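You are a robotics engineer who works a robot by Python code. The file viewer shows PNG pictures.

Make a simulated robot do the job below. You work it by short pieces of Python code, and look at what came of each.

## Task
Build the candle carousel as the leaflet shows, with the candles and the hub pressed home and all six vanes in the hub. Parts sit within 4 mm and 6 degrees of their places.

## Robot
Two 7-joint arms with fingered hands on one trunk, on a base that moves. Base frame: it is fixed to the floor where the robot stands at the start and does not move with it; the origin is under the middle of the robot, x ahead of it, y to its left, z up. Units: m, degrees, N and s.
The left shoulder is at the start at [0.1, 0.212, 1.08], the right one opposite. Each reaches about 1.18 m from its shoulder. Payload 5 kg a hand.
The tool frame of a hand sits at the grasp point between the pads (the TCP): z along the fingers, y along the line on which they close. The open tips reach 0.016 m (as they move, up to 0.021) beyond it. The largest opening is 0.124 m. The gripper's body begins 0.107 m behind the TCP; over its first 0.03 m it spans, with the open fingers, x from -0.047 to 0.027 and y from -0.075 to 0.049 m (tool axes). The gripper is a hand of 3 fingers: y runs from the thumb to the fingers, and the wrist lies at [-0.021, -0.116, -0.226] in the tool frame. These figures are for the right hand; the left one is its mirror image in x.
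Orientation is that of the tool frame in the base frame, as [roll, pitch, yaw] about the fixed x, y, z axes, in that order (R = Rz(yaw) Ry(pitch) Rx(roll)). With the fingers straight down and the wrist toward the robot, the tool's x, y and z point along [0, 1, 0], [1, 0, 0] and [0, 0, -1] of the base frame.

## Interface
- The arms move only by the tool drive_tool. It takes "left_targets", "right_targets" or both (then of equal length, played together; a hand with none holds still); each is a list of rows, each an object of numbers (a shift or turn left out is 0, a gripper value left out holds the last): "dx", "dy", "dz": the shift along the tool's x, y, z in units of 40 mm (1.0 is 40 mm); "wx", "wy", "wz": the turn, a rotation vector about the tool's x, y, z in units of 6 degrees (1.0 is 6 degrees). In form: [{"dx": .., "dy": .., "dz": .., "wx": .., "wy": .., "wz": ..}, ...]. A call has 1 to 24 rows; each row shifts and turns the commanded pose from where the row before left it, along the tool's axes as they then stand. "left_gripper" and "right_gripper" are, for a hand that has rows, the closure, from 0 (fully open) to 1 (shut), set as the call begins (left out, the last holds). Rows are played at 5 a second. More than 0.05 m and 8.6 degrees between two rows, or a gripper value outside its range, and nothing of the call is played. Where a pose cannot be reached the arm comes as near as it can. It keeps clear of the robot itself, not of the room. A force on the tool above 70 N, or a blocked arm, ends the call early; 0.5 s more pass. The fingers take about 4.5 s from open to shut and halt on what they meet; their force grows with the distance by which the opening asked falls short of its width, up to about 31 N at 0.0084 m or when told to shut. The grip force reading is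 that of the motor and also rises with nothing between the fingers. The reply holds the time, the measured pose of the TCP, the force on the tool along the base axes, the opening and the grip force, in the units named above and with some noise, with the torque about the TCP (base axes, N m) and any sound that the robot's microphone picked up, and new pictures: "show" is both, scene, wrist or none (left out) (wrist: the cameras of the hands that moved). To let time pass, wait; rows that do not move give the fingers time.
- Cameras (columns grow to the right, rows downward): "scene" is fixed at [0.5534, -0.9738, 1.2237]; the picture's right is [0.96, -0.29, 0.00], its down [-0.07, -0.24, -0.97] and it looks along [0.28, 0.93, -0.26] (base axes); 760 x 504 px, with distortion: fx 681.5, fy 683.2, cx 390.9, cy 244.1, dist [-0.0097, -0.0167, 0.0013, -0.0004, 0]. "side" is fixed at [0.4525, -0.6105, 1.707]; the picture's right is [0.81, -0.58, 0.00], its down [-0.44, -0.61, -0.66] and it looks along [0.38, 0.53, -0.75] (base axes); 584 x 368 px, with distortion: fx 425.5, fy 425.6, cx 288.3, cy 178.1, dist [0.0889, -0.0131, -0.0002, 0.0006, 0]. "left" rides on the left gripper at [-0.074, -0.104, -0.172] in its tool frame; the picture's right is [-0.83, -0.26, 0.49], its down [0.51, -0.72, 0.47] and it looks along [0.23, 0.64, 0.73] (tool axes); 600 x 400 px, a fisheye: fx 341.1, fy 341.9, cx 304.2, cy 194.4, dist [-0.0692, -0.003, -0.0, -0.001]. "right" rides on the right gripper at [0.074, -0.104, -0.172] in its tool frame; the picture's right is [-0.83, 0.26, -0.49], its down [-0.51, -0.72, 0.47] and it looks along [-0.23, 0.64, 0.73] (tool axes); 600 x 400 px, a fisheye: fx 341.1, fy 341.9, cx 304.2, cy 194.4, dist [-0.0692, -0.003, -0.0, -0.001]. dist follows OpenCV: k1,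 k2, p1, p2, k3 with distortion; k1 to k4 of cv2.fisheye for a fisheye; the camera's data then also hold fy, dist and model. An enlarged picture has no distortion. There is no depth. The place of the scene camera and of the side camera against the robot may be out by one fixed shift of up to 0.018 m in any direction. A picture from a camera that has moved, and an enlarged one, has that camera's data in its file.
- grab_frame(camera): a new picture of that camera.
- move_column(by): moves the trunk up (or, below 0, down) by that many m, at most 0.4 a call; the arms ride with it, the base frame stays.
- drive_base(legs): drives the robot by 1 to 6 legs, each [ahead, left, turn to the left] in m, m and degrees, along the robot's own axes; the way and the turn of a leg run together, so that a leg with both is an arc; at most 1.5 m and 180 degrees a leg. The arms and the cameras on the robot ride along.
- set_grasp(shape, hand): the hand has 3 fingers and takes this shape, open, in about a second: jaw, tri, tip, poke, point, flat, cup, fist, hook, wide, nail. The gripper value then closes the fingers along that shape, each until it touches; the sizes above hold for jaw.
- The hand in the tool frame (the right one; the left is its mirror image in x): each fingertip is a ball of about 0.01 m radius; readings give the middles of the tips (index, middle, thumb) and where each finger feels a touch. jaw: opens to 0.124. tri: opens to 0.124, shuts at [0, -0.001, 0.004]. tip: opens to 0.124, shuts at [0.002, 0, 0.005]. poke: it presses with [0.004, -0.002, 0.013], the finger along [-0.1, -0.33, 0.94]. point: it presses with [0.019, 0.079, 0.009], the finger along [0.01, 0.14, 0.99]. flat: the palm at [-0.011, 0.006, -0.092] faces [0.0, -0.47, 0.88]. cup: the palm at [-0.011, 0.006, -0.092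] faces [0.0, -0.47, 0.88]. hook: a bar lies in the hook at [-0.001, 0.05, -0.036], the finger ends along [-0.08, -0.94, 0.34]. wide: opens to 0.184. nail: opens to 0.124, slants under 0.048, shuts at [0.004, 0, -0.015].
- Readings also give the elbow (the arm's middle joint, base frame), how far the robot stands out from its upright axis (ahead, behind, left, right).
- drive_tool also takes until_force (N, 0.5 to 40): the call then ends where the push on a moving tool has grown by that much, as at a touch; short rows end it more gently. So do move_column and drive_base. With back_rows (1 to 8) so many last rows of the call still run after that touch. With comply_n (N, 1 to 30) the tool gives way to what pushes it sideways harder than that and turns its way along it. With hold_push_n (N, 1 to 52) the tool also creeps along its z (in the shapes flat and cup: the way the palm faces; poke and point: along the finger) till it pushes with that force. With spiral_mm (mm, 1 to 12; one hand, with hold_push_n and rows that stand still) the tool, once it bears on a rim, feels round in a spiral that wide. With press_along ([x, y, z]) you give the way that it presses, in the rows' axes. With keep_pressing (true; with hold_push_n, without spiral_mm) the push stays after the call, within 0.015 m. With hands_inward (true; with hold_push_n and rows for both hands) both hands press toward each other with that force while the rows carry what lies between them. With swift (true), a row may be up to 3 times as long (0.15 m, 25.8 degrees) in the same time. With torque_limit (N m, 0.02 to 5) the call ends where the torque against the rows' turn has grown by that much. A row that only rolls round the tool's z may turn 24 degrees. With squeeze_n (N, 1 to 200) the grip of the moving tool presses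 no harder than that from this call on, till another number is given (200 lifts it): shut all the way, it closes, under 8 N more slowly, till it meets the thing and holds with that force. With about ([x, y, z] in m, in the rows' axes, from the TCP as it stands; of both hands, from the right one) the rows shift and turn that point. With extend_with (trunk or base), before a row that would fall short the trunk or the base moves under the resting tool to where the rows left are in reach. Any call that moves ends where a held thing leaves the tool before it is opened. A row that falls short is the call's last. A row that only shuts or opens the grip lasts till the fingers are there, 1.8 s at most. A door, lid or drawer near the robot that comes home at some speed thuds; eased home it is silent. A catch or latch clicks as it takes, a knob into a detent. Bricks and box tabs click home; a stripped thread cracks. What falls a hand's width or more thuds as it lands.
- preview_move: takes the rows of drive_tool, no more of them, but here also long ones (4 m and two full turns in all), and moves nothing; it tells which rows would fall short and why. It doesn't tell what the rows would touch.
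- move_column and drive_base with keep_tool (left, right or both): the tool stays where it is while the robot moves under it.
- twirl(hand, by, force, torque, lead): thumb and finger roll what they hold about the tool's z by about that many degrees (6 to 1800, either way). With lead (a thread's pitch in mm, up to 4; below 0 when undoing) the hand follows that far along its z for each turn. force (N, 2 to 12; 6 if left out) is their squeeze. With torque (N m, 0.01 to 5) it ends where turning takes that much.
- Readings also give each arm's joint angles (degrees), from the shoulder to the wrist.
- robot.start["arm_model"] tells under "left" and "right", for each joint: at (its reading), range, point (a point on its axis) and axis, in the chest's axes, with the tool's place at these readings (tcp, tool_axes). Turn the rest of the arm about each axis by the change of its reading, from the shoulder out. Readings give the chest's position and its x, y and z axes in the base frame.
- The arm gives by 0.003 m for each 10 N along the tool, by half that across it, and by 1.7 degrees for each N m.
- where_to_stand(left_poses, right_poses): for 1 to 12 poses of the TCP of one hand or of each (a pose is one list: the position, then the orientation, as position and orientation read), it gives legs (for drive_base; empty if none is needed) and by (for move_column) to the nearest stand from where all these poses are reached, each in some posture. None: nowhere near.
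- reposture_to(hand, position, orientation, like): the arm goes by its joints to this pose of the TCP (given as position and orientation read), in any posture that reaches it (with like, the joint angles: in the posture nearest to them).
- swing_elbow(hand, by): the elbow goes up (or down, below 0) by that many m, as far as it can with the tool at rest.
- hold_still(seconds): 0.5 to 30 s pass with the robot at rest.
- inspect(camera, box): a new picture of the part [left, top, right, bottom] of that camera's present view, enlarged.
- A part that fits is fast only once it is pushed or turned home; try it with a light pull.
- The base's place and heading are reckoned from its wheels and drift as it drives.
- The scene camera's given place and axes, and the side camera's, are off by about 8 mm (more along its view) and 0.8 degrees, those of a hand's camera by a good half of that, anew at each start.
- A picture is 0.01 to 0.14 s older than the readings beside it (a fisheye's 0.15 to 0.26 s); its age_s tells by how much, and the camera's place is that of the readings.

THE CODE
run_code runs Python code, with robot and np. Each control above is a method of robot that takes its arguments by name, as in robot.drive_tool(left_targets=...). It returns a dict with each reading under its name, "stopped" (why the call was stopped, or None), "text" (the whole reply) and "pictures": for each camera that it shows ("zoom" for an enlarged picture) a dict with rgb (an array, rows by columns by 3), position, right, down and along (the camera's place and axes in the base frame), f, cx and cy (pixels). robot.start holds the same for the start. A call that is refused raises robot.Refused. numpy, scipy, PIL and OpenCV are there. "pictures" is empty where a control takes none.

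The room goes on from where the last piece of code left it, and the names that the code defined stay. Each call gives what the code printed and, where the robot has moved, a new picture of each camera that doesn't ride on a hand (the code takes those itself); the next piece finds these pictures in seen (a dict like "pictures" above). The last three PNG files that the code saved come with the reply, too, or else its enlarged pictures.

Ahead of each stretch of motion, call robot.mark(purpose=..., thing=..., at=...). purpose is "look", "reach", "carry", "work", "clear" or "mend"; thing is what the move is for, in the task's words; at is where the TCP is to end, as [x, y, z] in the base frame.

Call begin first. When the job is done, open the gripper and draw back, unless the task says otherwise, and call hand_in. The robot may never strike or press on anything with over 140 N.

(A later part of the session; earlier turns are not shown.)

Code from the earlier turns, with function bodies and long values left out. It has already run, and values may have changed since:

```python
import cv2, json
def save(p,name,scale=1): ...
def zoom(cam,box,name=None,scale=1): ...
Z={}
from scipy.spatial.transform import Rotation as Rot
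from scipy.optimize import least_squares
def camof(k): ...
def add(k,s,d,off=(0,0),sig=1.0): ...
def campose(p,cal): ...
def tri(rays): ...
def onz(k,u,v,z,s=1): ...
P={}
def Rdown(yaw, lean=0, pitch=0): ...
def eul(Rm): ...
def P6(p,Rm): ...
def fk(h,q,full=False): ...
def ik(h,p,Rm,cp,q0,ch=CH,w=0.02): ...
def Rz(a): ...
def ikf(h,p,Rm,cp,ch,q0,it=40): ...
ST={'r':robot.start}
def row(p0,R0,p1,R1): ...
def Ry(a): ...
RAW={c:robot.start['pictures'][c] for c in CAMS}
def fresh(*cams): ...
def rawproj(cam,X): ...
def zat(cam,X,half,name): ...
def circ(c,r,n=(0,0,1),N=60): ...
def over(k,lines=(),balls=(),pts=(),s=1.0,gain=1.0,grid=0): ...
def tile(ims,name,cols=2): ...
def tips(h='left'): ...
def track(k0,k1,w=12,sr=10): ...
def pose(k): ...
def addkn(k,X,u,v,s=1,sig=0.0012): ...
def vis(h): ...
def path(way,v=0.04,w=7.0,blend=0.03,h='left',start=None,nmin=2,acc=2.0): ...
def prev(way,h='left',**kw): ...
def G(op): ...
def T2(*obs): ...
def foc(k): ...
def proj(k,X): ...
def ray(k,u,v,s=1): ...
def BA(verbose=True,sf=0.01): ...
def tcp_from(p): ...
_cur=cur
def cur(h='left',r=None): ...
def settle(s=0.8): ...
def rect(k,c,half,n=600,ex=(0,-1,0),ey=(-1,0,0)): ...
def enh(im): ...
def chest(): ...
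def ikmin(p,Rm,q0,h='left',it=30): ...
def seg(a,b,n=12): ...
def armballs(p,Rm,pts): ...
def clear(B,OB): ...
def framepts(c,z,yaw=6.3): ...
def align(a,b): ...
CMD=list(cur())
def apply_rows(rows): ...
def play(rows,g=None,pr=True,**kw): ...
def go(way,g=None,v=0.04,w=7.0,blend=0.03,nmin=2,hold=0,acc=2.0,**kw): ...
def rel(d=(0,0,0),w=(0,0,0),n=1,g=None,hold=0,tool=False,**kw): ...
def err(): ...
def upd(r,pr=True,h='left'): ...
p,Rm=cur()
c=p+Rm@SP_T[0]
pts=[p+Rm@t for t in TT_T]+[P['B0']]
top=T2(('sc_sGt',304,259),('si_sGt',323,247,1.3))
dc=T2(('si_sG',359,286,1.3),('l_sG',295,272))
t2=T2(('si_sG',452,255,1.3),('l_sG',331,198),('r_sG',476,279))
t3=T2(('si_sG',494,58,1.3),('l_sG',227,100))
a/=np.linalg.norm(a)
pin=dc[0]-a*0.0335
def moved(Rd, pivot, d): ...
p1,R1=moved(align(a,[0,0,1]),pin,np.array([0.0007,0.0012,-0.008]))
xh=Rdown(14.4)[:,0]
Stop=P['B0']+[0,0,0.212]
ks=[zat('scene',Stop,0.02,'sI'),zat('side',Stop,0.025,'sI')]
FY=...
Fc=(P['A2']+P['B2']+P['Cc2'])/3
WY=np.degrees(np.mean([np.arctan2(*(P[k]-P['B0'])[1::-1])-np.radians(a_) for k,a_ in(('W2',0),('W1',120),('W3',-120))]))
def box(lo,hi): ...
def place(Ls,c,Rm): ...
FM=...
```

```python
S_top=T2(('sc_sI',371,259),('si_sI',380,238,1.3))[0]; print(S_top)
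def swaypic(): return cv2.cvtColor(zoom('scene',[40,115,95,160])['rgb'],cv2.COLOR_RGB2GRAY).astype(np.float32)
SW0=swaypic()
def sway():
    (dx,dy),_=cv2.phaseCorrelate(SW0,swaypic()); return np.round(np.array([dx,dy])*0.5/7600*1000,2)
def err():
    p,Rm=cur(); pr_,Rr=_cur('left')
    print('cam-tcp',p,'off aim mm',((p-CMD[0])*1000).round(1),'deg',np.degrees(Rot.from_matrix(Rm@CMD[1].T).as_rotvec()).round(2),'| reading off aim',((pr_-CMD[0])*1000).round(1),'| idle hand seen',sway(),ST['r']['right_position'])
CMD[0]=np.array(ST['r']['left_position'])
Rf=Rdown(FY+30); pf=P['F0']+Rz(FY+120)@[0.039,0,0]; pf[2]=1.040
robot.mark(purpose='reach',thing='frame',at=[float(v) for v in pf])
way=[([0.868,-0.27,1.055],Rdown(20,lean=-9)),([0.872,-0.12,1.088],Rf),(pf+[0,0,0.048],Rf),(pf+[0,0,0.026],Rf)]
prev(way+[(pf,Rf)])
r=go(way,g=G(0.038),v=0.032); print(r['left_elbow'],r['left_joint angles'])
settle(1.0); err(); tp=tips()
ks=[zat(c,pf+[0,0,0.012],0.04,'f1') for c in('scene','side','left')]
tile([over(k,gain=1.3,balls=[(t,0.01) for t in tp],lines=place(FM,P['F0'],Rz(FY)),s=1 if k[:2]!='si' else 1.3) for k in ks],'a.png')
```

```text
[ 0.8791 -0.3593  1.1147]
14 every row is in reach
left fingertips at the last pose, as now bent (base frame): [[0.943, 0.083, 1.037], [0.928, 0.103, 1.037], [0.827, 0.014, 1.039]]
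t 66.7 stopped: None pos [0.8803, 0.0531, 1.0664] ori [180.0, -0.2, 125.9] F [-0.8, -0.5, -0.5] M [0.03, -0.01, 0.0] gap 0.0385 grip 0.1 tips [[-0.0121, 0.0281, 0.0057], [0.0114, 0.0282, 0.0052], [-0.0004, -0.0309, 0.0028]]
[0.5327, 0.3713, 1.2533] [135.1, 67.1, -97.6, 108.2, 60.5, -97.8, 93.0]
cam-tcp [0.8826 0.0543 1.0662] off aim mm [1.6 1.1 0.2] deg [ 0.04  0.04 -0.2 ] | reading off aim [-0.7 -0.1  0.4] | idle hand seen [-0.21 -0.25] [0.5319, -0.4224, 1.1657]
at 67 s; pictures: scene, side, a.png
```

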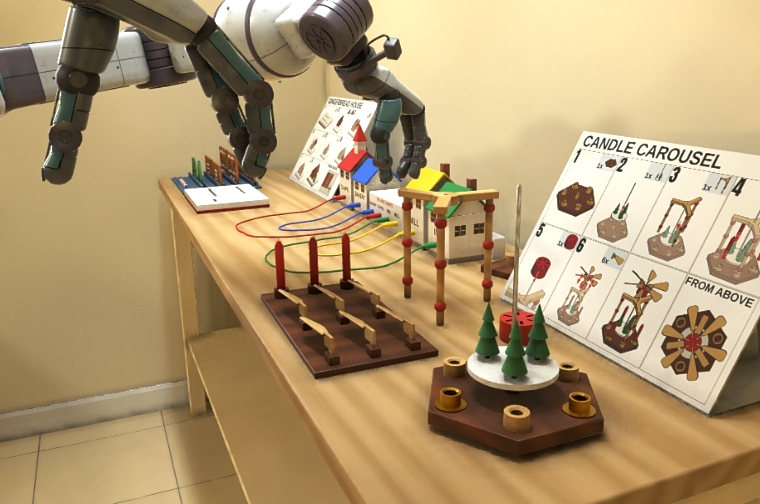

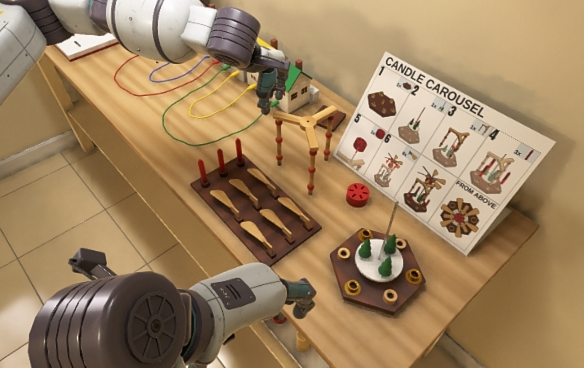

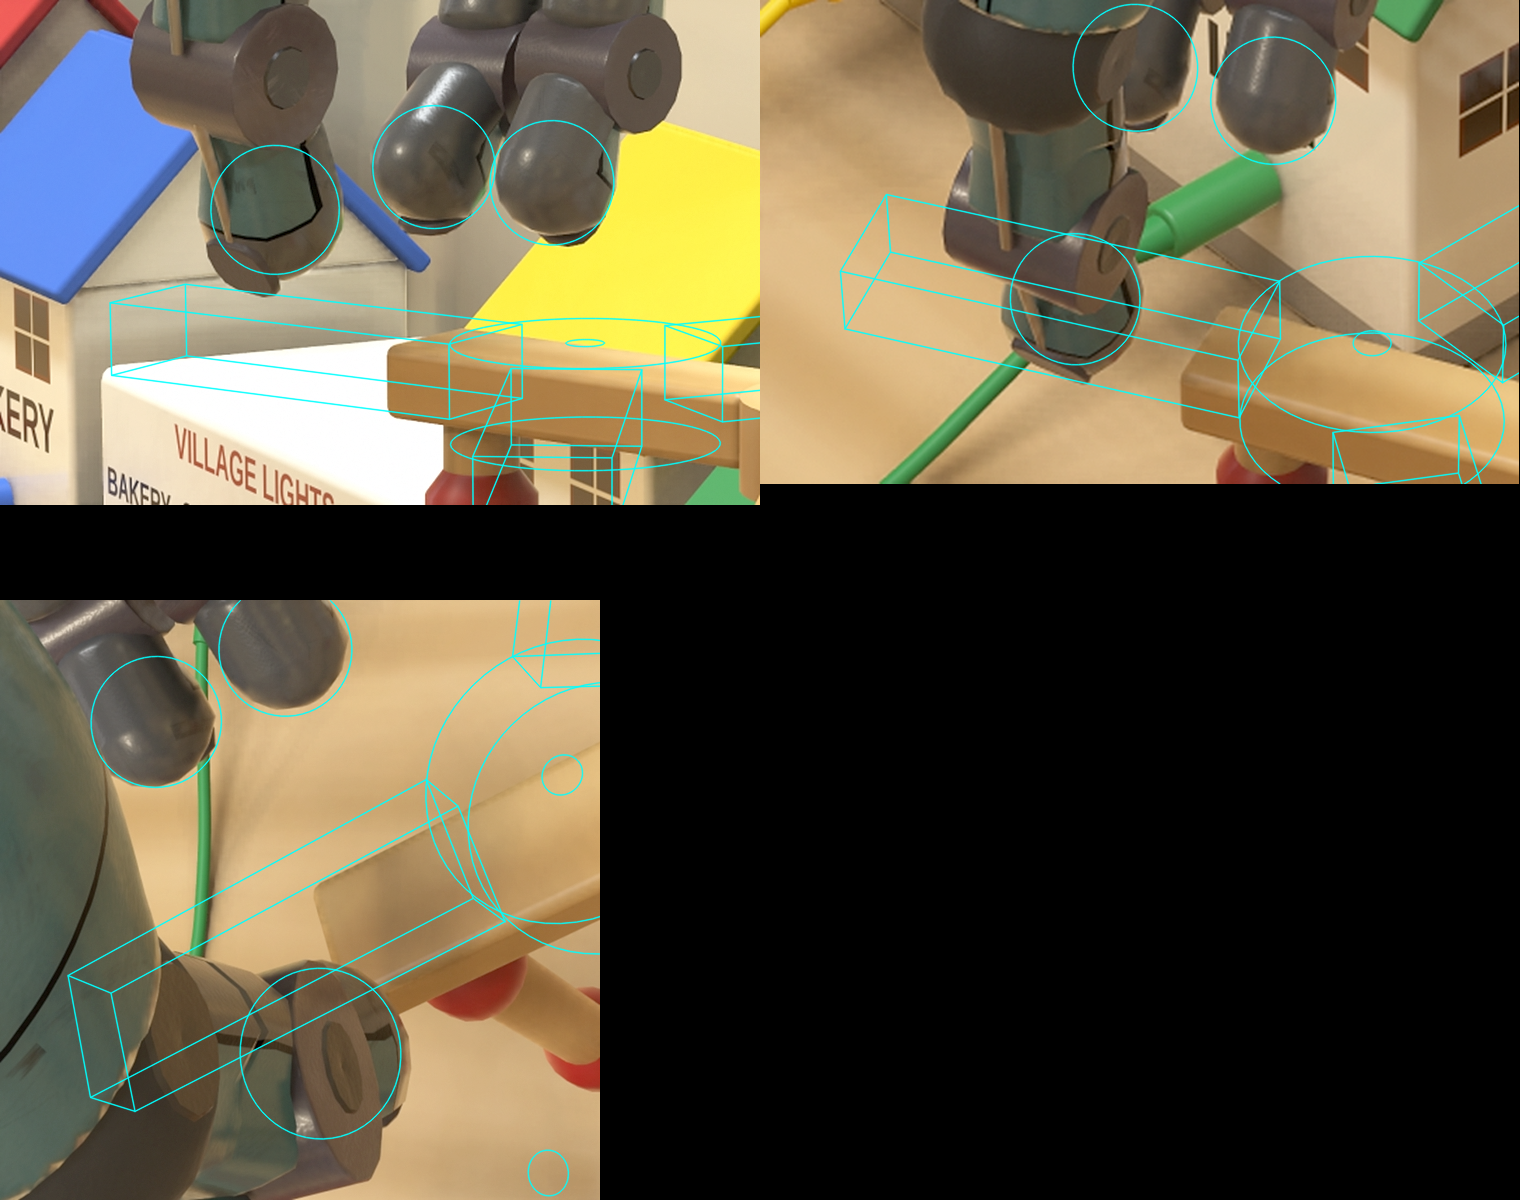

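```python
BEAD=np.array([Rz(a_)@[0.075,0,z-P['F0'][2]] for a_ in(0,120,240) for z in(P['A1'][2],P['A2'][2],P['A3'][2])])
def redmask(rgb):
    f=rgb.astype(float)+1; return ((f[...,0]>2.1*f[...,1])&(f[...,2]>0.62*f[...,1])&(f[...,0]>45)).astype(np.uint8)
def beads(k,c,Rm,tol=0.012,use=range(9)):
    n,lab,st,cen=cv2.connectedComponentsWithStats(redmask(Z[k]['rgb'])); out=[]; cc,Rc=pose(k)
    for i in use:
        X=c+Rm@BEAD[i]; uv=proj(k,X); sc=foc(k)/((X-cc)@Rc[:,2]); r_=0.008*sc
        o=proj(k,circ(X,0.008,X-cc)); ex=o.max(0)-o.min(0)
        cand=[j for j in range(1,n) if np.linalg.norm(st[j,:2]+st[j,2:4]/2-.5-uv)<tol*sc and abs(st[j,2]/ex[0]-1)<0.25 and 0.55<st[j,3]/ex[1]<1.2]
        if len(cand)==1: out.append((k,i,cen[cand[0]]))
    return out
F1=T2(('si_fr',473,358,2),('sc_fr',423,230,1.5))[0]+[0.025,-0.04,0]
ks=[zat('scene',F1-[0,0,0.09],0.11,'f2'),zat('side',F1-[0,0,0.08],0.11,'f2'),zat('side',F1,0.06,'f2t'),zat('left',F1,0.07,'f2')]
tile([over(k,gain=1.2,lines=place(FM,F1,Rz(FY)),s=1.25 if k[:2]!='si' else 1.63) for k in ks],'a.png')
fresh('scene','side')
dif=np.abs(RAW['side']['rgb'].astype(int)-robot.start['pictures']['side']['rgb']).astype(np.uint8); save(np.clip(dif.astype(int)*3,0,255).astype(np.uint8),'b.png',1.8)
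```

```text
at 67 s; pictures: a.png, b.png
```

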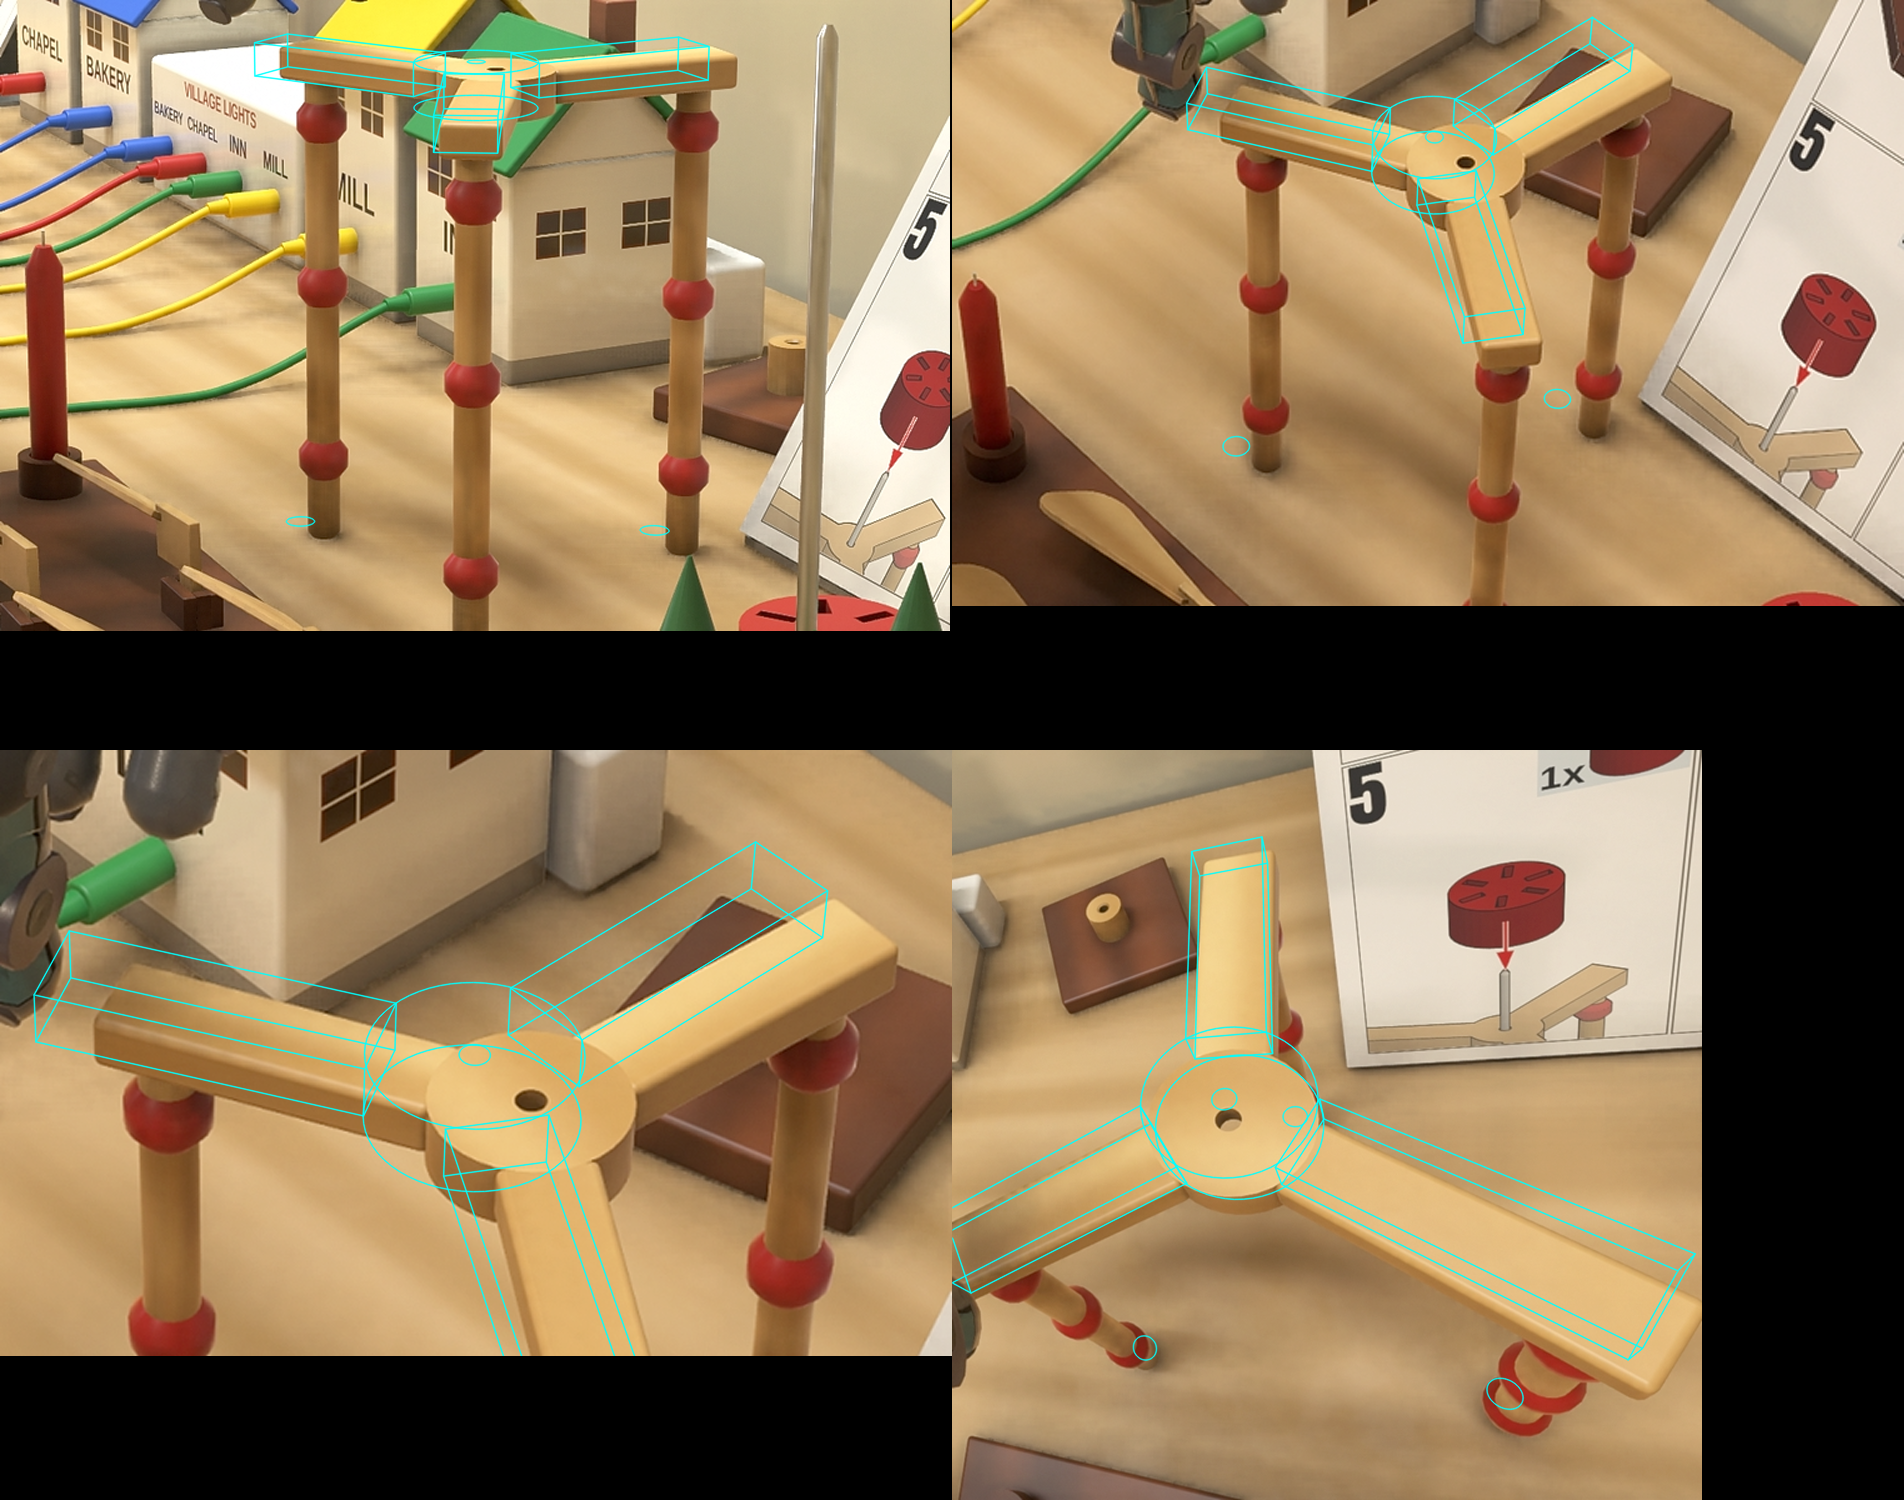

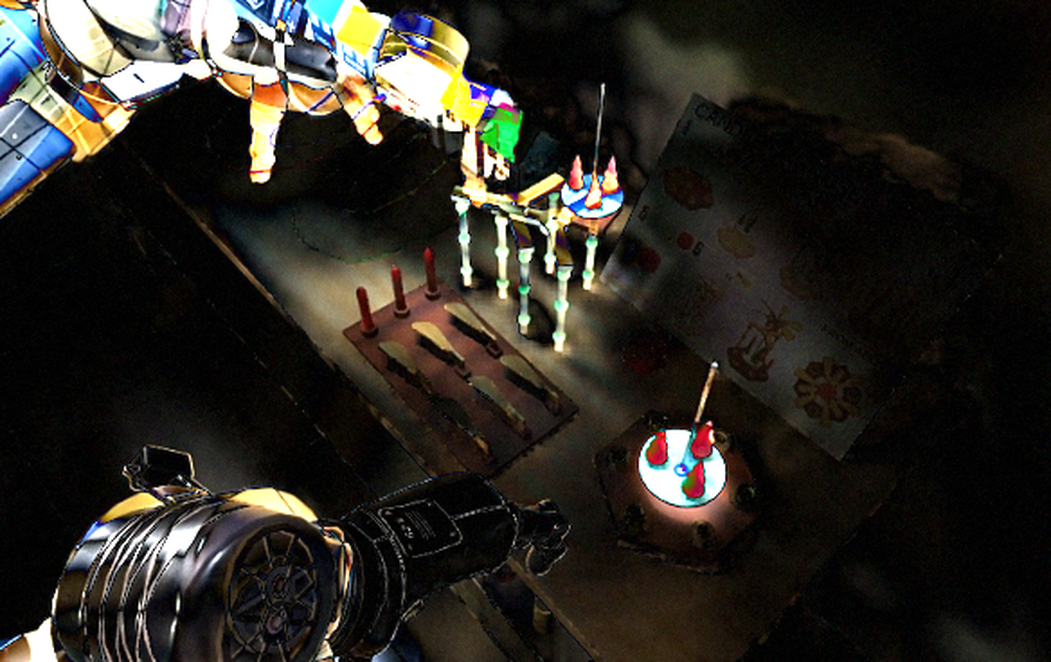

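```python
def fitframe(ks,c,Rm,extra=(),tol=0.012):
    for it in range(2):
        ob=sum([beads(k,c,Rm,tol if it==0 else 0.003) for k in ks],[])
        ob=[(k,BEAD[i],uv) for k,i,uv in ob]+list(extra)
        def f(x):
            R_=Rot.from_rotvec(x[3:]).as_matrix()@Rm
            return np.concatenate([(proj(k,c+x[:3]+R_@b)-uv)/foc(k)*np.linalg.norm(c-pose(k)[0])*1000/0.3 for k,b,uv in ob])
        s=least_squares(f,np.zeros(6),loss='soft_l1',x_scale=0.001); c=c+s.x[:3]; Rm=Rot.from_rotvec(s.x[3:]).as_matrix()@Rm
    print('frame fit n',len(ob),'rms mm',np.sqrt((s.fun**2).mean())*0.3,c,np.round(eul(Rm),2)); return c,Rm
h=T2(('si_f2t',531,351,1.63),('sc_f2',496,69,1.25),('l_f2',276,370,1.25)); print(h,h[0]-P['F0'])
Fc,FR=fitframe(['sc_f2','si_f2'],h[0],Rz(FY))
FY2=eul(FR)[2]; Fc=(Fc+h[0])/2
Rf=Rdown(FY2+30); pf=Fc+Rz(FY2+120)@[0.040,0,0]; pf[2]=1.040
robot.mark(purpose='reach',thing='frame',at=[float(v) for v in pf])
r=go([(pf+[0,0,0.026],Rf),(pf,Rf)],v=0.018,blend=0.008)
settle(1.0); err(); tp=tips(); print((tp-Fc)@Rf)
FM=[circ([0,0,0],0.020),circ([0,0,-0.0145],0.020),circ([0,0,0],0.003)]
for a_ in(0,120,240): FM+=place(box([0.019,-0.01,-0.012],[0.086,0.01,0])+[circ([0.075,0,-0.1815],0.006)],0,Rz(a_))
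ks=[zat(c,pf,0.04,'f3') for c in('scene','side','left')]
tile([over(k,gain=1.3,balls=[(t,0.01) for t in tp],lines=place(FM,Fc,Rz(FY2)),s=1 if k[:2]!='si' else 1.3) for k in ks],'a.png')
```

```text
(array([ 0.9319, -0.0229,  1.036 ]), array([6.36, 4.08, 7.94])) [ 0.0279 -0.0446 -0.0057]
frame fit n 14 rms mm 0.8029749000224704 [ 0.9294 -0.0366  1.0435] [0.09 0.27 2.68]
t 68.4 stopped: None pos [0.9085, 0.003, 1.0396] ori [179.7, 0.0, 123.0] F [-0.1, 0.0, -0.2] M [-0.01, -0.01, 0.0] gap 0.0385 grip 0.0 tips [[-0.0121, 0.0281, 0.0057], [0.0114, 0.0282, 0.0052], [-0.0004, -0.0309, 0.0028]]
cam-tcp [0.9109 0.0038 1.0395] off aim mm [ 1.9 -0.1 -0.5] deg [ 0.08 -0.25  0.28] | reading off aim [-0.5 -0.9 -0.4] | idle hand seen [-0.04  0.03] [0.5321, -0.4221, 1.1656]
[[ 0.0269  0.0297  0.0059]
 [ 0.0504  0.0297  0.0054]
 [ 0.0384 -0.0293  0.0032]]
at 68 s; pictures: scene, side, a.png
```

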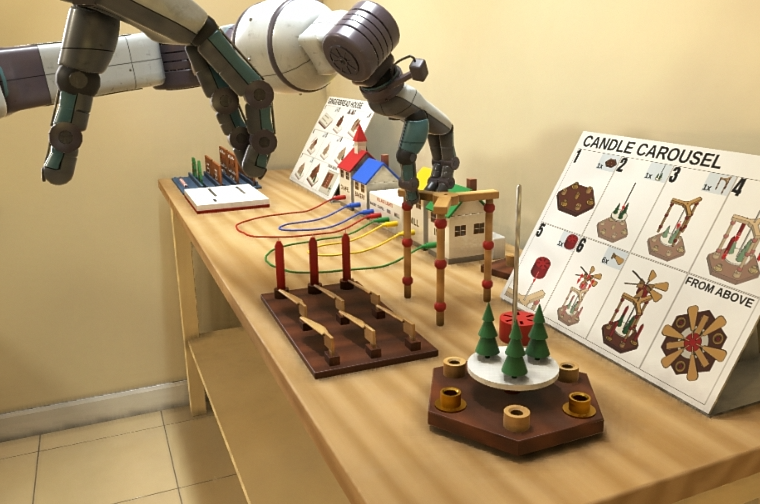

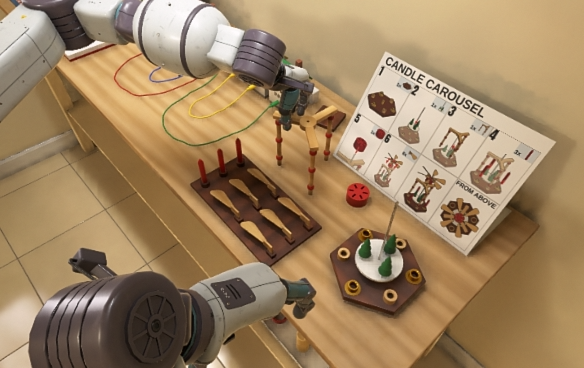

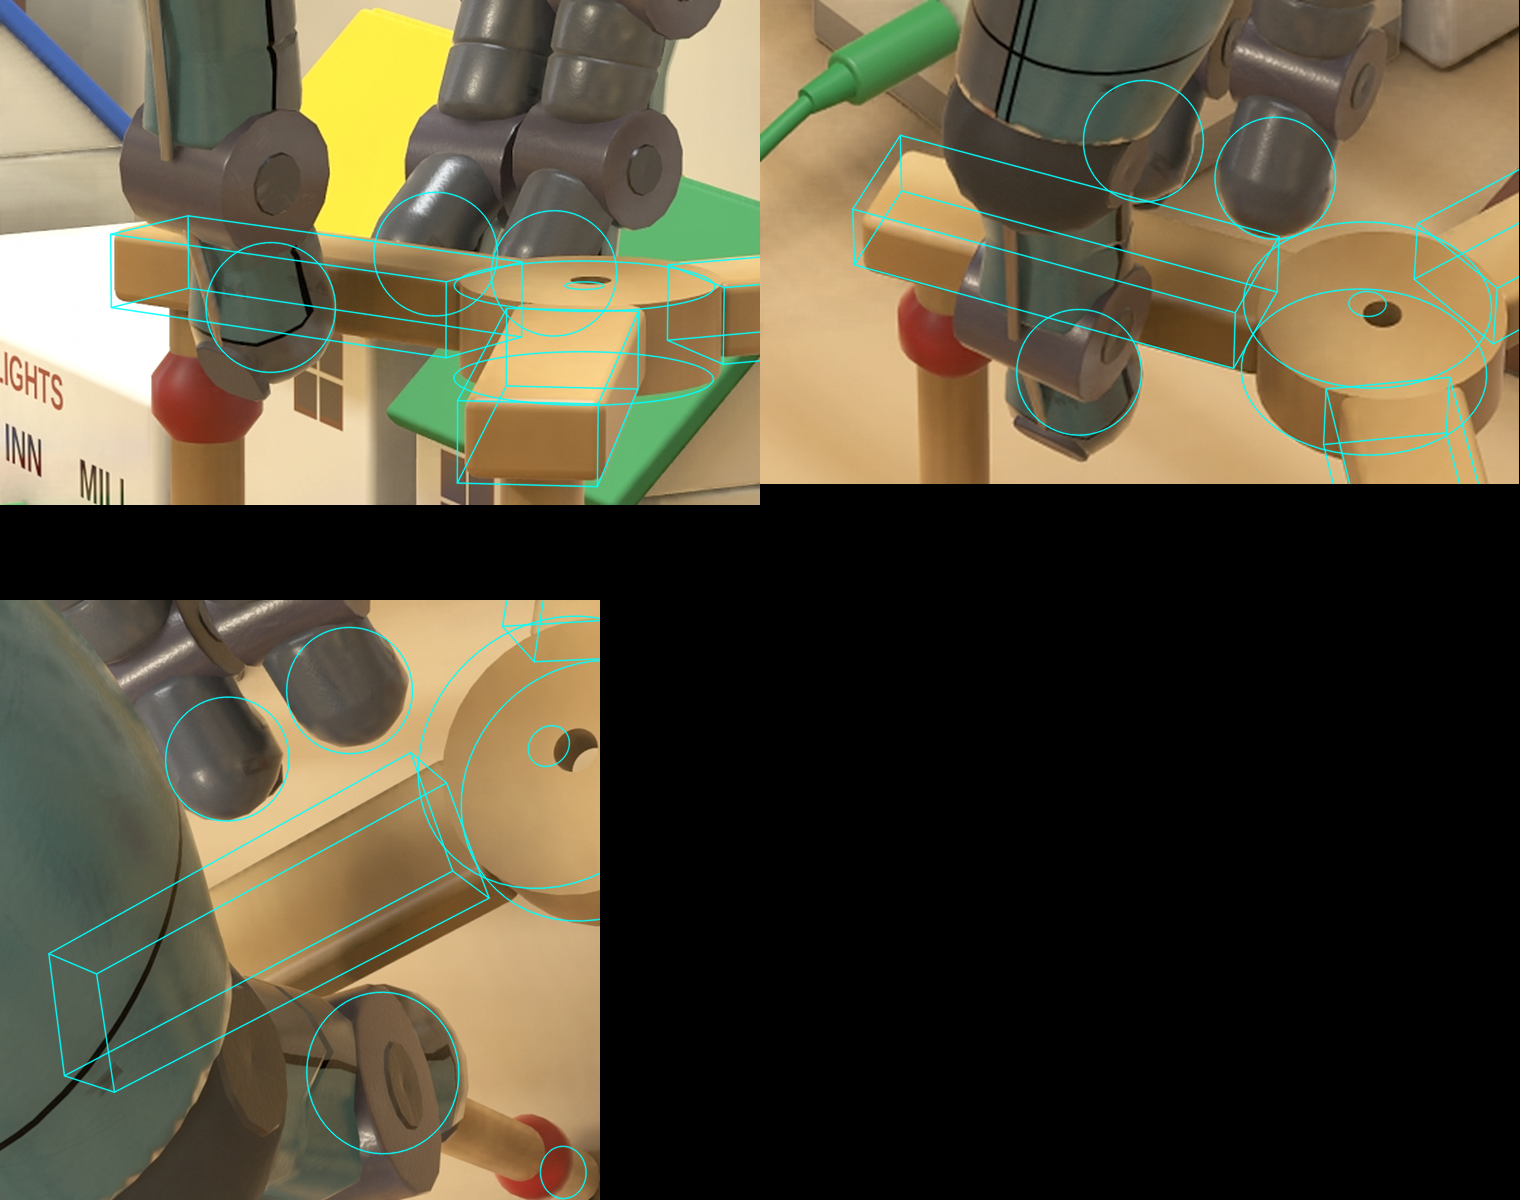

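```python
h=T2(('si_f3',622,313,1.3),('sc_f3',591,280)); print(h,T2(('si_f3',622,313,1.3),('sc_f3',591,280),('l_f3',576,150)))
ks=[zat('scene',h[0]-[0,0,0.09],0.115,'f4'),zat('side',h[0]-[0,0,0.09],0.115,'f4')]
Fc,FR=fitframe(ks,h[0],Rz(FY2))
I=T2(('si_f3',515,181,1.3),('l_f3',348,90)); Th=T2(('si_f3',314,388,1.3),('sc_f3',262,315))
print((I[0]-h[0])@Rf,I[1],(Th[0]-h[0])@Rf,Th[1])
c_,d_=ray('l_f3',576,150); X=c_+d_*(h[0][2]-c_[2])/d_[2]; print('hole in tool frame by hand cam',(X-cur()[0])@cur()[1])
```

```text
(array([ 0.9299, -0.0345,  1.0415]), array([0.04, 0.04])) (array([ 0.9297, -0.0348,  1.0416]), array([0.2 , 0.12, 0.25]))
frame fit n 9 rms mm 0.483980446607845 [ 0.9294 -0.0369  1.0437] [0.2  0.2  2.64]
[0.0313 0.0346 0.0098] [0.2 0.2] [ 0.0415 -0.0291  0.0057] [0.13 0.13]
hole in tool frame by hand cam [-0.0424 -0.0054 -0.002 ]
at 68 s; pictures: 301_zoom.png, 302_zoom.png
```

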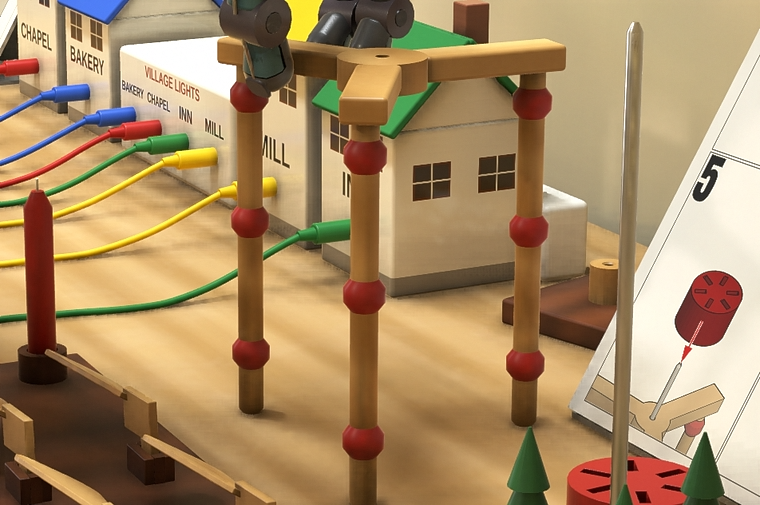

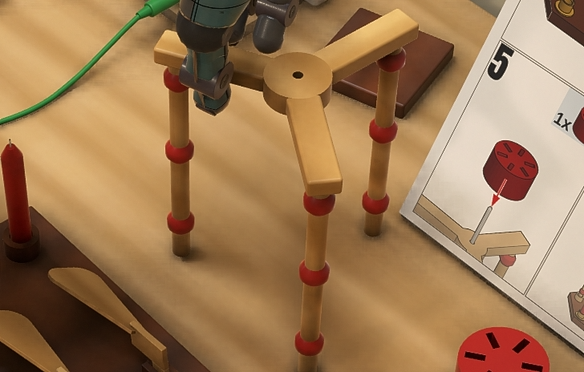

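```python
Fc=np.array([0.9298,-0.0346,1.0415])
rel([-0.003,-0.004,-0.0005],tool=True,pr=False)
r=rel(g=1.0,squeeze_n=16)
robot.mark(purpose='carry',thing='frame',at=[0.856,-0.328,1.061])
r=go([(CMD[0]+[0,0,0.04],CMD[1])],v=0.015)
settle(1.0); err(); Fg=Fc+[0,0,0.04]
ks=[zat('scene',Fg-[0,0,0.095],0.125,'f5'),zat('side',Fg-[0,0,0.09],0.125,'f5'),zat('left',Fg,0.04,'f5')]
tile([over(k,gain=1.2,lines=place(FM,Fg,Rz(FY2)),s=1.25 if k[:2]!='si' else 1.63) for k in ks],'a.png')
```

```text
t 70.8 stopped: None pos [0.9081, -0.0025, 1.04] ori [179.8, 0.0, 123.0] F [0.3, 0.0, 0.3] M [0.03, 0.01, 0.01] gap 0.0172 grip 16.0 tips [[-0.0119, 0.0149, 0.0048], [0.0131, 0.0152, 0.0049], [0.0005, -0.0202, 0.0026]]
   > left_mean force: [0.17, -0.09, -0.02]
   > left_touch: [[-0.0119, 0.0079, 0.0048], [0.0125, 0.0076, 0.0045], [0.0003, -0.0118, 0.0027]]
t 72.3 stopped: None pos [0.908, -0.0001, 1.0809] ori [179.9, 0.0, 123.0] F [-0.5, -0.3, -0.8] M [-0.03, 0.0, 0.0] gap 0.0171 grip 15.9 tips [[-0.0119, 0.0149, 0.0048], [0.0131, 0.0152, 0.0049], [0.0005, -0.0202, 0.0026]]
   > left_touch: [[-0.0114, 0.0082, 0.0056], [0.0115, 0.0078, 0.004], [0.0003, -0.0115, 0.0028]]
cam-tcp [ 0.9085 -0.0013  1.08  ] off aim mm [ 1.2 -0.5 -0.5] deg [ 0.08 -0.14  0.28] | reading off aim [0.7 0.7 0.4] | idle hand seen [0.15 0.32] [0.5322, -0.4219, 1.1653]
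at 72 s; pictures: scene, side, a.png
```

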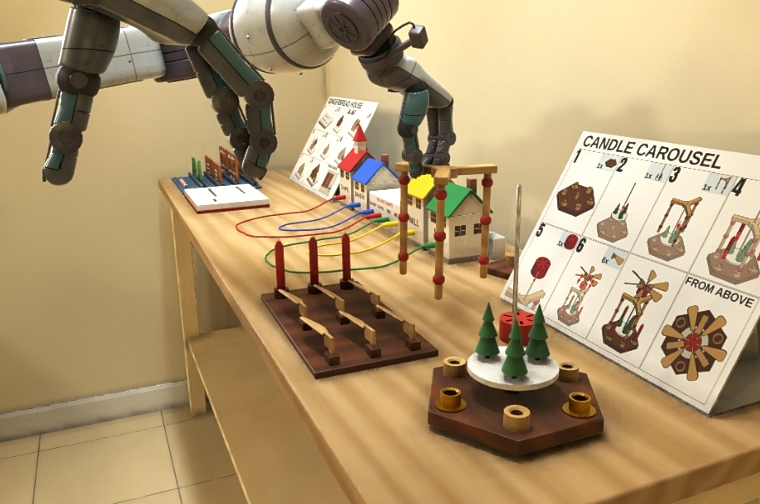

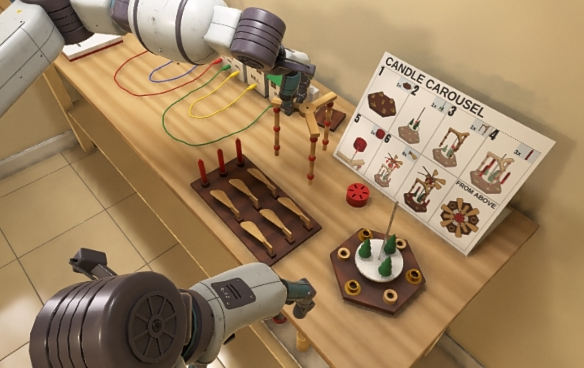

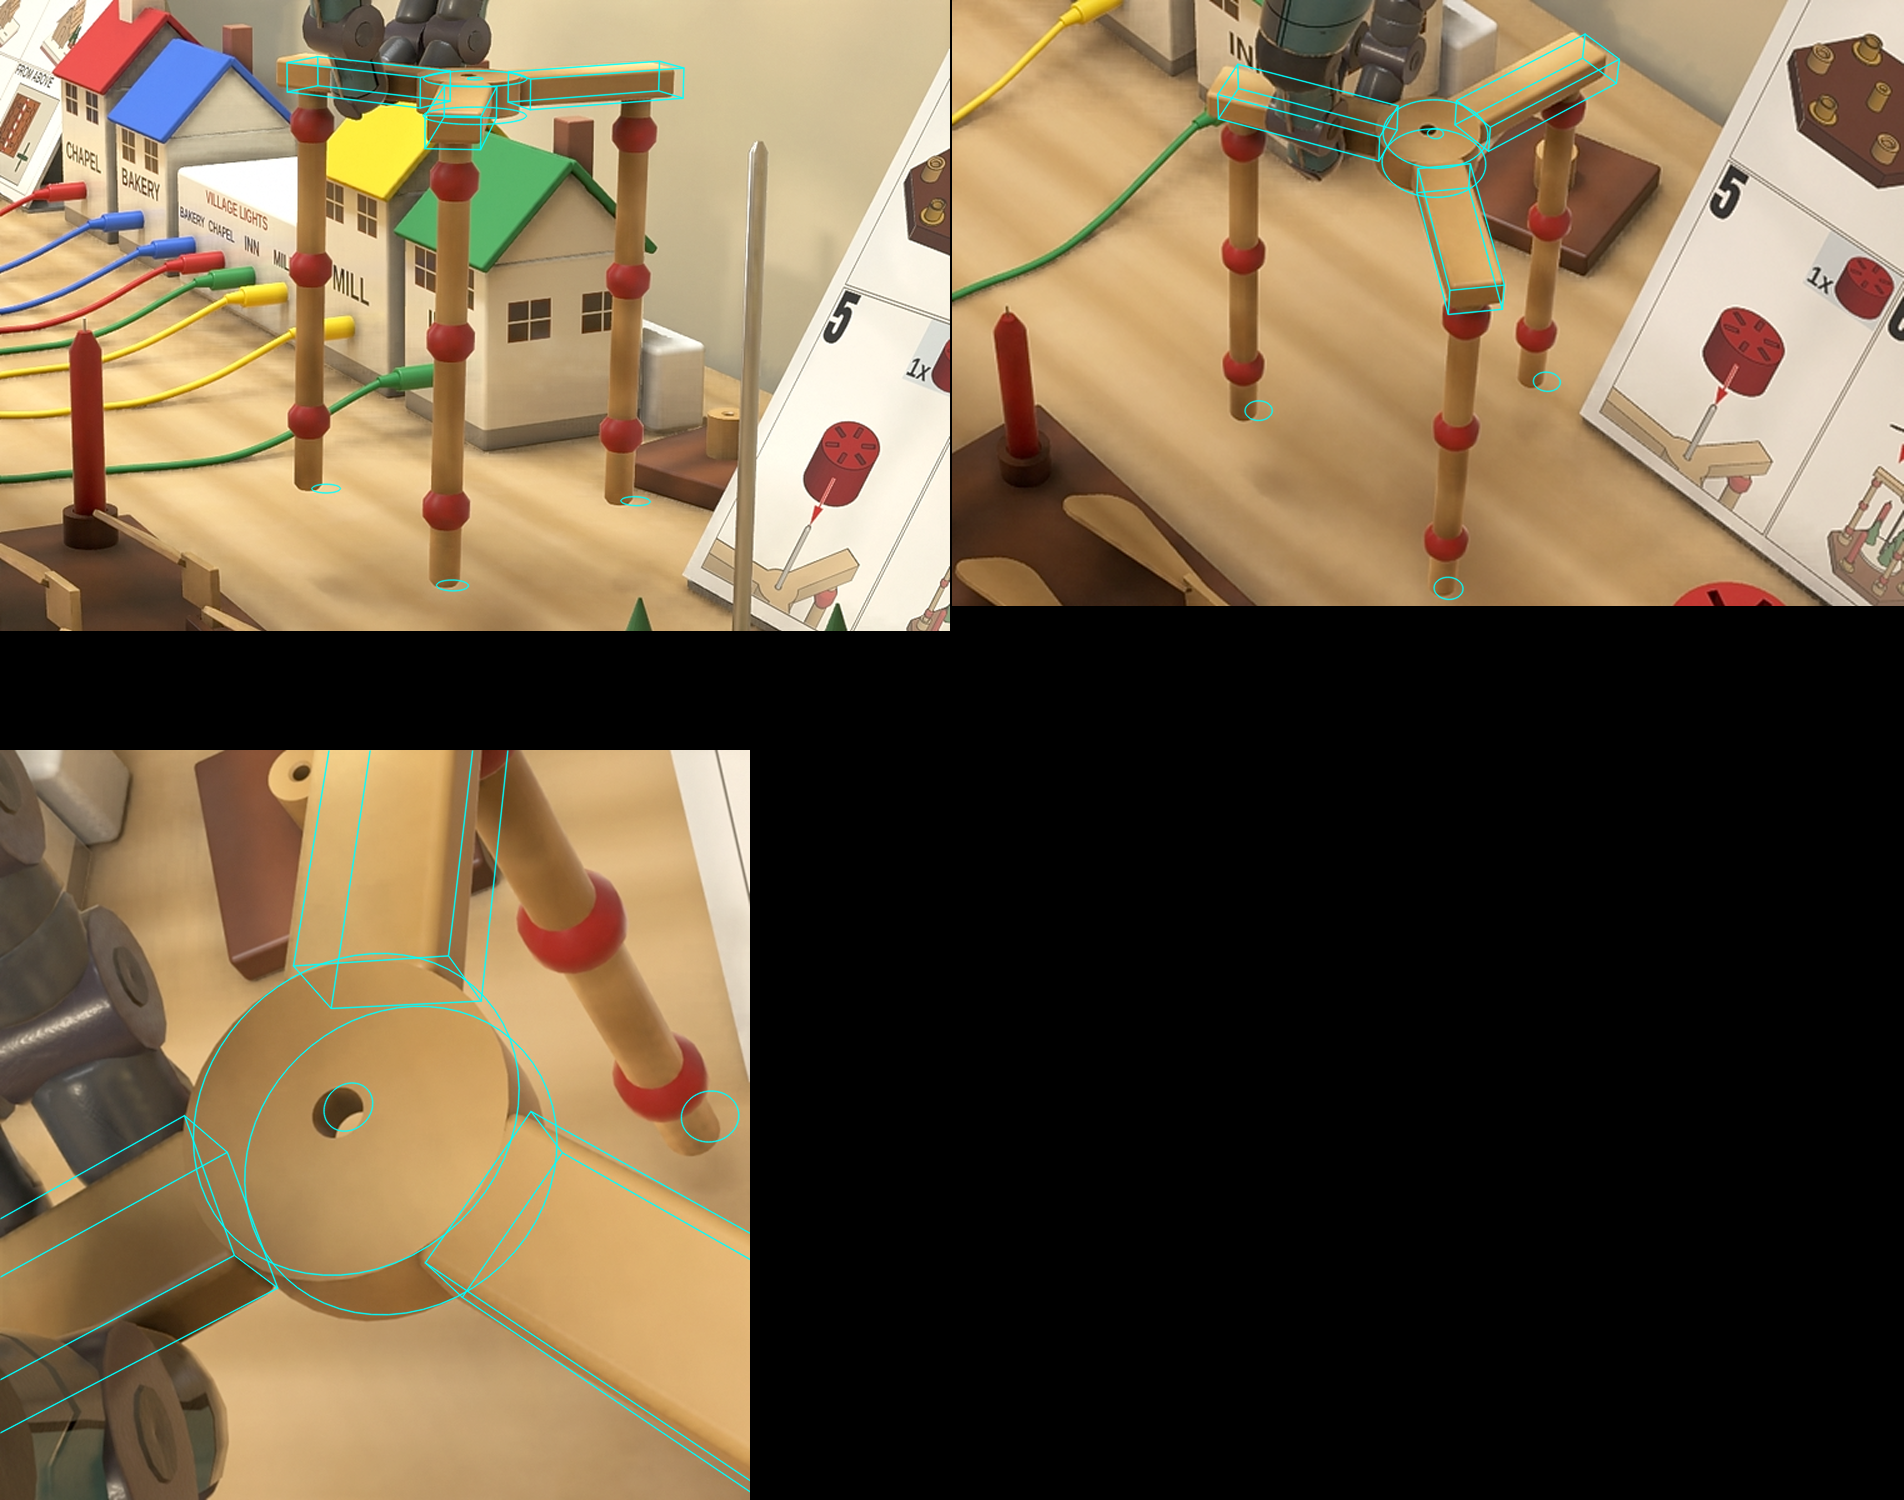

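```python
def beadbias(k,X,a):
    S=8; uv=proj(k,X); pts=np.concatenate([circ(X+a*z,r_,a,24) for z,r_ in((-0.0065,0.006),(-0.0025,0.0087),(0.0025,0.0087),(0.0065,0.006))]); leg=np.concatenate([circ(X+a*z,0.006,a,24) for z in(0.0065,0.03)])
    w=int(np.abs(proj(k,pts)-uv).max()*S)+4; m=np.zeros((2*w+1,2*w+1),np.uint8)
    for q,val in((pts,1),(leg,0)): cv2.fillConvexPoly(m,cv2.convexHull(np.round((proj(k,q)-uv)*S+w).astype(np.int32)),val)
    ys,xs=np.nonzero(m); return np.array([xs.mean()-w,ys.mean()-w])/S,len(xs)/S**2
def beads(k,c,Rm,tol=0.012):
    n,lab,st,cen=cv2.connectedComponentsWithStats(redmask(Z[k]['rgb'])); out=[]; cc,Rc=pose(k)
    for i in range(9):
        if i%3==2 and k[:2]!='sc': continue
        X=c+Rm@BEAD[i]; uv=proj(k,X); sc=foc(k)/((X-cc)@Rc[:,2]); b,A=beadbias(k,X,Rm[:,2])
        cand=[j for j in range(1,n) if np.linalg.norm(cen[j]-b-uv)<tol*sc and 0.8<st[j,4]/A<1.15]
        if len(cand)==1: out.append((k,i,cen[cand[0]]-b))
    return out
print('check on the standing frame'); fitframe(['sc_f4','si_f4'],Fc,Rz(FY2))
c,Rm=fitframe(['sc_f5','si_f5'],Fg,Rz(FY2)); print(T2(('sc_f5',468,75,1.25),('si_f5',476,129,1.63),('l_f5',338,362,1.25)))
def tcp_for(c,Rm,c1,R1,p=None):
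    # aim that brings a held part from pose (c,Rm) to (c1,R1)
    Rd=R1@Rm.T; p=cur()[0] if p is None else p; return CMD[0]+(c1+Rd@(p-c))-p, Rd@CMD[1]
pF,RF=tcp_for(c,Rm,S_top+[0,0,0.0145+0.008],Rz(WY)); print(pF,eul(RF))
way=[([0.895,-0.06,1.135],RF),(pF+Rz(115)@[0.11,0,0.012],RF),(pF,RF)]
prev(way)
```

```text
check on the standing frame
Traceback (most recent call last):
  File "code56", line 15, in <module>
    print('check on the standing frame'); fitframe(['sc_f4','si_f4'],Fc,Rz(FY2))
                                          ~~~~~~~~^^^^^^^^^^^^^^^^^^^^^^^^^^^^^^
  File "code53", line 9, in fitframe
    s=least_squares(f,np.zeros(6),loss='soft_l1',x_scale=0.001); c=c+s.x[:3]; Rm=Rot.from_rotvec(s.x[3:]).as_matrix()@Rm
  File "code53", line 8, in f
    return np.concatenate([(proj(k,c+x[:3]+R_@b)-uv)/foc(k)*np.linalg.norm(c-pose(k)[0])*1000/0.3 for k,b,uv in ob])
           ~~~~~~~~~~~~~~^^^^^^^^^^^^^^^^^^^^^^^^^^^^^^^^^^^^^^^^^^^^^^^^^^^^^^^^^^^^^^^^^^^^^^^^^^^^^^^^^^^^^^^^^^^
ValueError: need at least one array to concatenate
at 72 s; pictures: none, as the robot has not moved
```

```python
for k in('sc_f4','si_f4'):
    n,lab,st,cen=cv2.connectedComponentsWithStats(redmask(Z[k]['rgb']))
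    for i in(0,1,4):
        X=Fc+Rz(FY2)@BEAD[i]; uv=proj(k,X); j=np.argmin(np.linalg.norm(cen-uv,axis=1)+1e3*(st[:,4]<30)); u,v=uv.astype(int)
        print(k,i,uv,cen[j],st[j],beadbias(k,X,np.array([0,0,1.])),Z[k]['rgb'][v+5,u],Z[k]['rgb'][v+28,u])
def redmask(rgb):
    f=rgb.astype(float)+1; return ((f[...,0]>1.9*f[...,1])&((f[...,1]-f[...,2])<0.25*(f[...,0]-f[...,2]))&(f[...,0]>40)).astype(np.uint8)
tile([np.stack([redmask(Z[k]['rgb'])*255]*3,-1) for k in('sc_f4','si_f4')],'a.png')
```

```text
sc_f4 0 [524.9292 364.3849] [526.2073 361.1708] [507 350  37  27 603] (array([-0.0627,  2.4106]), 903.59375) [120  28  16] [104  67  29]
sc_f4 1 [528.4837 230.422 ] [529.6762 228.1409] [510 216  38  30 738] (array([-0.0363,  2.0503]), 945.15625) [117  30  19] [131  84  38]
sc_f4 4 [250.4003 221.2754] [249.7143 217.6645] [232 207  36  23 602] (array([0.0301, 1.9811]), 901.375) [114  29  17] [109  69  29]
si_f4 0 [374.9623 202.3037] [375.2981 202.3894] [364 195  25  14 208] (array([-0.3827,  3.491 ]), 372.234375) [124  28  18] [75 46 20]
si_f4 1 [382.6209 130.5397] [383.8655 131.2909] [371 123  26  18 275] (array([-0.3831,  3.5577]), 416.34375) [123  26  17] [123  79  35]
si_f4 4 [179.4685 150.2525] [178.4107 150.8705] [167 144  25  14 224] (array([0.0148, 3.6545]), 421.265625) [128  29  18] [117  75  34]
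at 72 s; pictures: a.png
```

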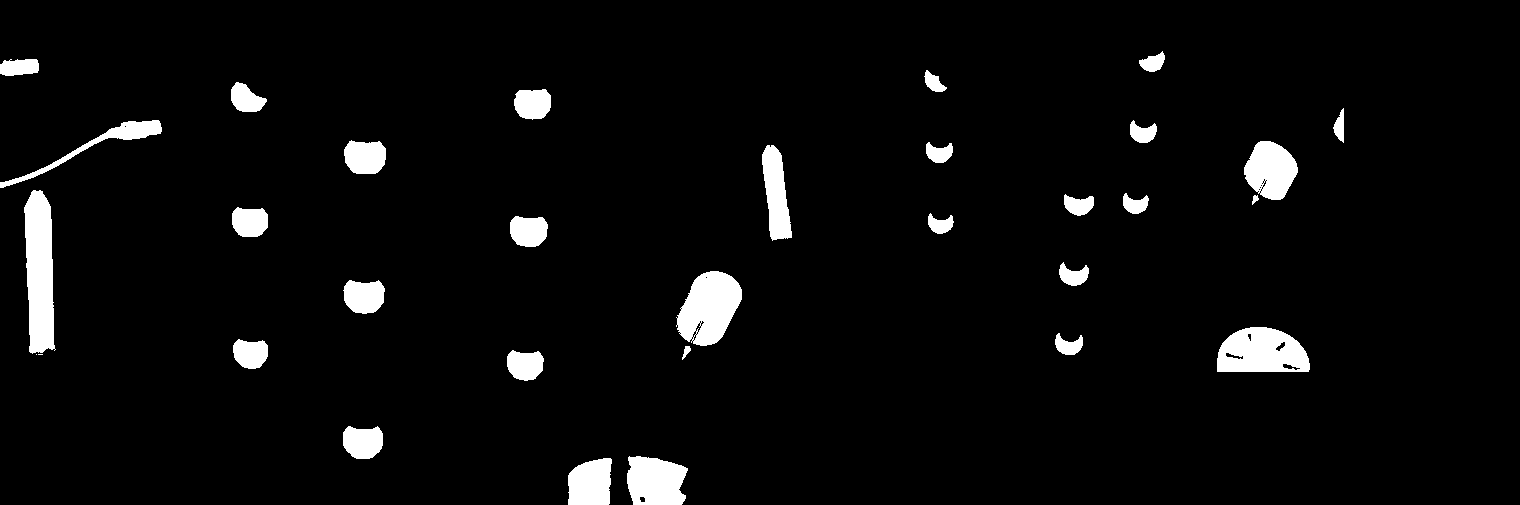

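```python
print('check on the standing frame'); c0,R0f=fitframe(['sc_f4','si_f4'],Fc,Rz(FY2))
BEAD[:,2]+=c0[2]-Fc[2]
c,Rm=fitframe(['sc_f5','si_f5'],Fg,Rz(FY2)); print(T2(('sc_f5',468,75,1.25),('si_f5',476,129,1.63),('l_f5',338,362,1.25)))
def tcp_for(c,Rm,c1,R1,p=None):
    Rd=R1@Rm.T; p=cur()[0] if p is None else p; return CMD[0]+(c1+Rd@(p-c))-p, Rd@CMD[1]
pF,RF=tcp_for(c,Rm,S_top+[0,0,0.0145+0.008],Rz(WY)); print(pF,eul(RF))
way=[([0.895,-0.06,1.135],RF),(pF+Rz(115)@[0.11,0,0.012],RF),(pF,RF)]
prev(way)
```

```text
check on the standing frame
frame fit n 14 rms mm 0.16366145396902476 [ 0.9297 -0.0344  1.0424] [ 0.06 -0.03  2.7 ]
frame fit n 15 rms mm 0.16497516265818873 [ 0.928  -0.032   1.0823] [0.15 1.04 4.77]
(array([ 0.9279, -0.0335,  1.083 ]), array([0.49, 0.76, 0.95]))
[ 0.8579 -0.3285  1.1351] [179.15042656384446, 0.6203652862540739, 123.89515060416528]
12 every row is in reach
left fingertips at the last pose, as now bent (base frame): [[0.875, -0.33, 1.131], [0.861, -0.309, 1.131], [0.839, -0.339, 1.133]]
at 72 s; pictures: scene, side
```

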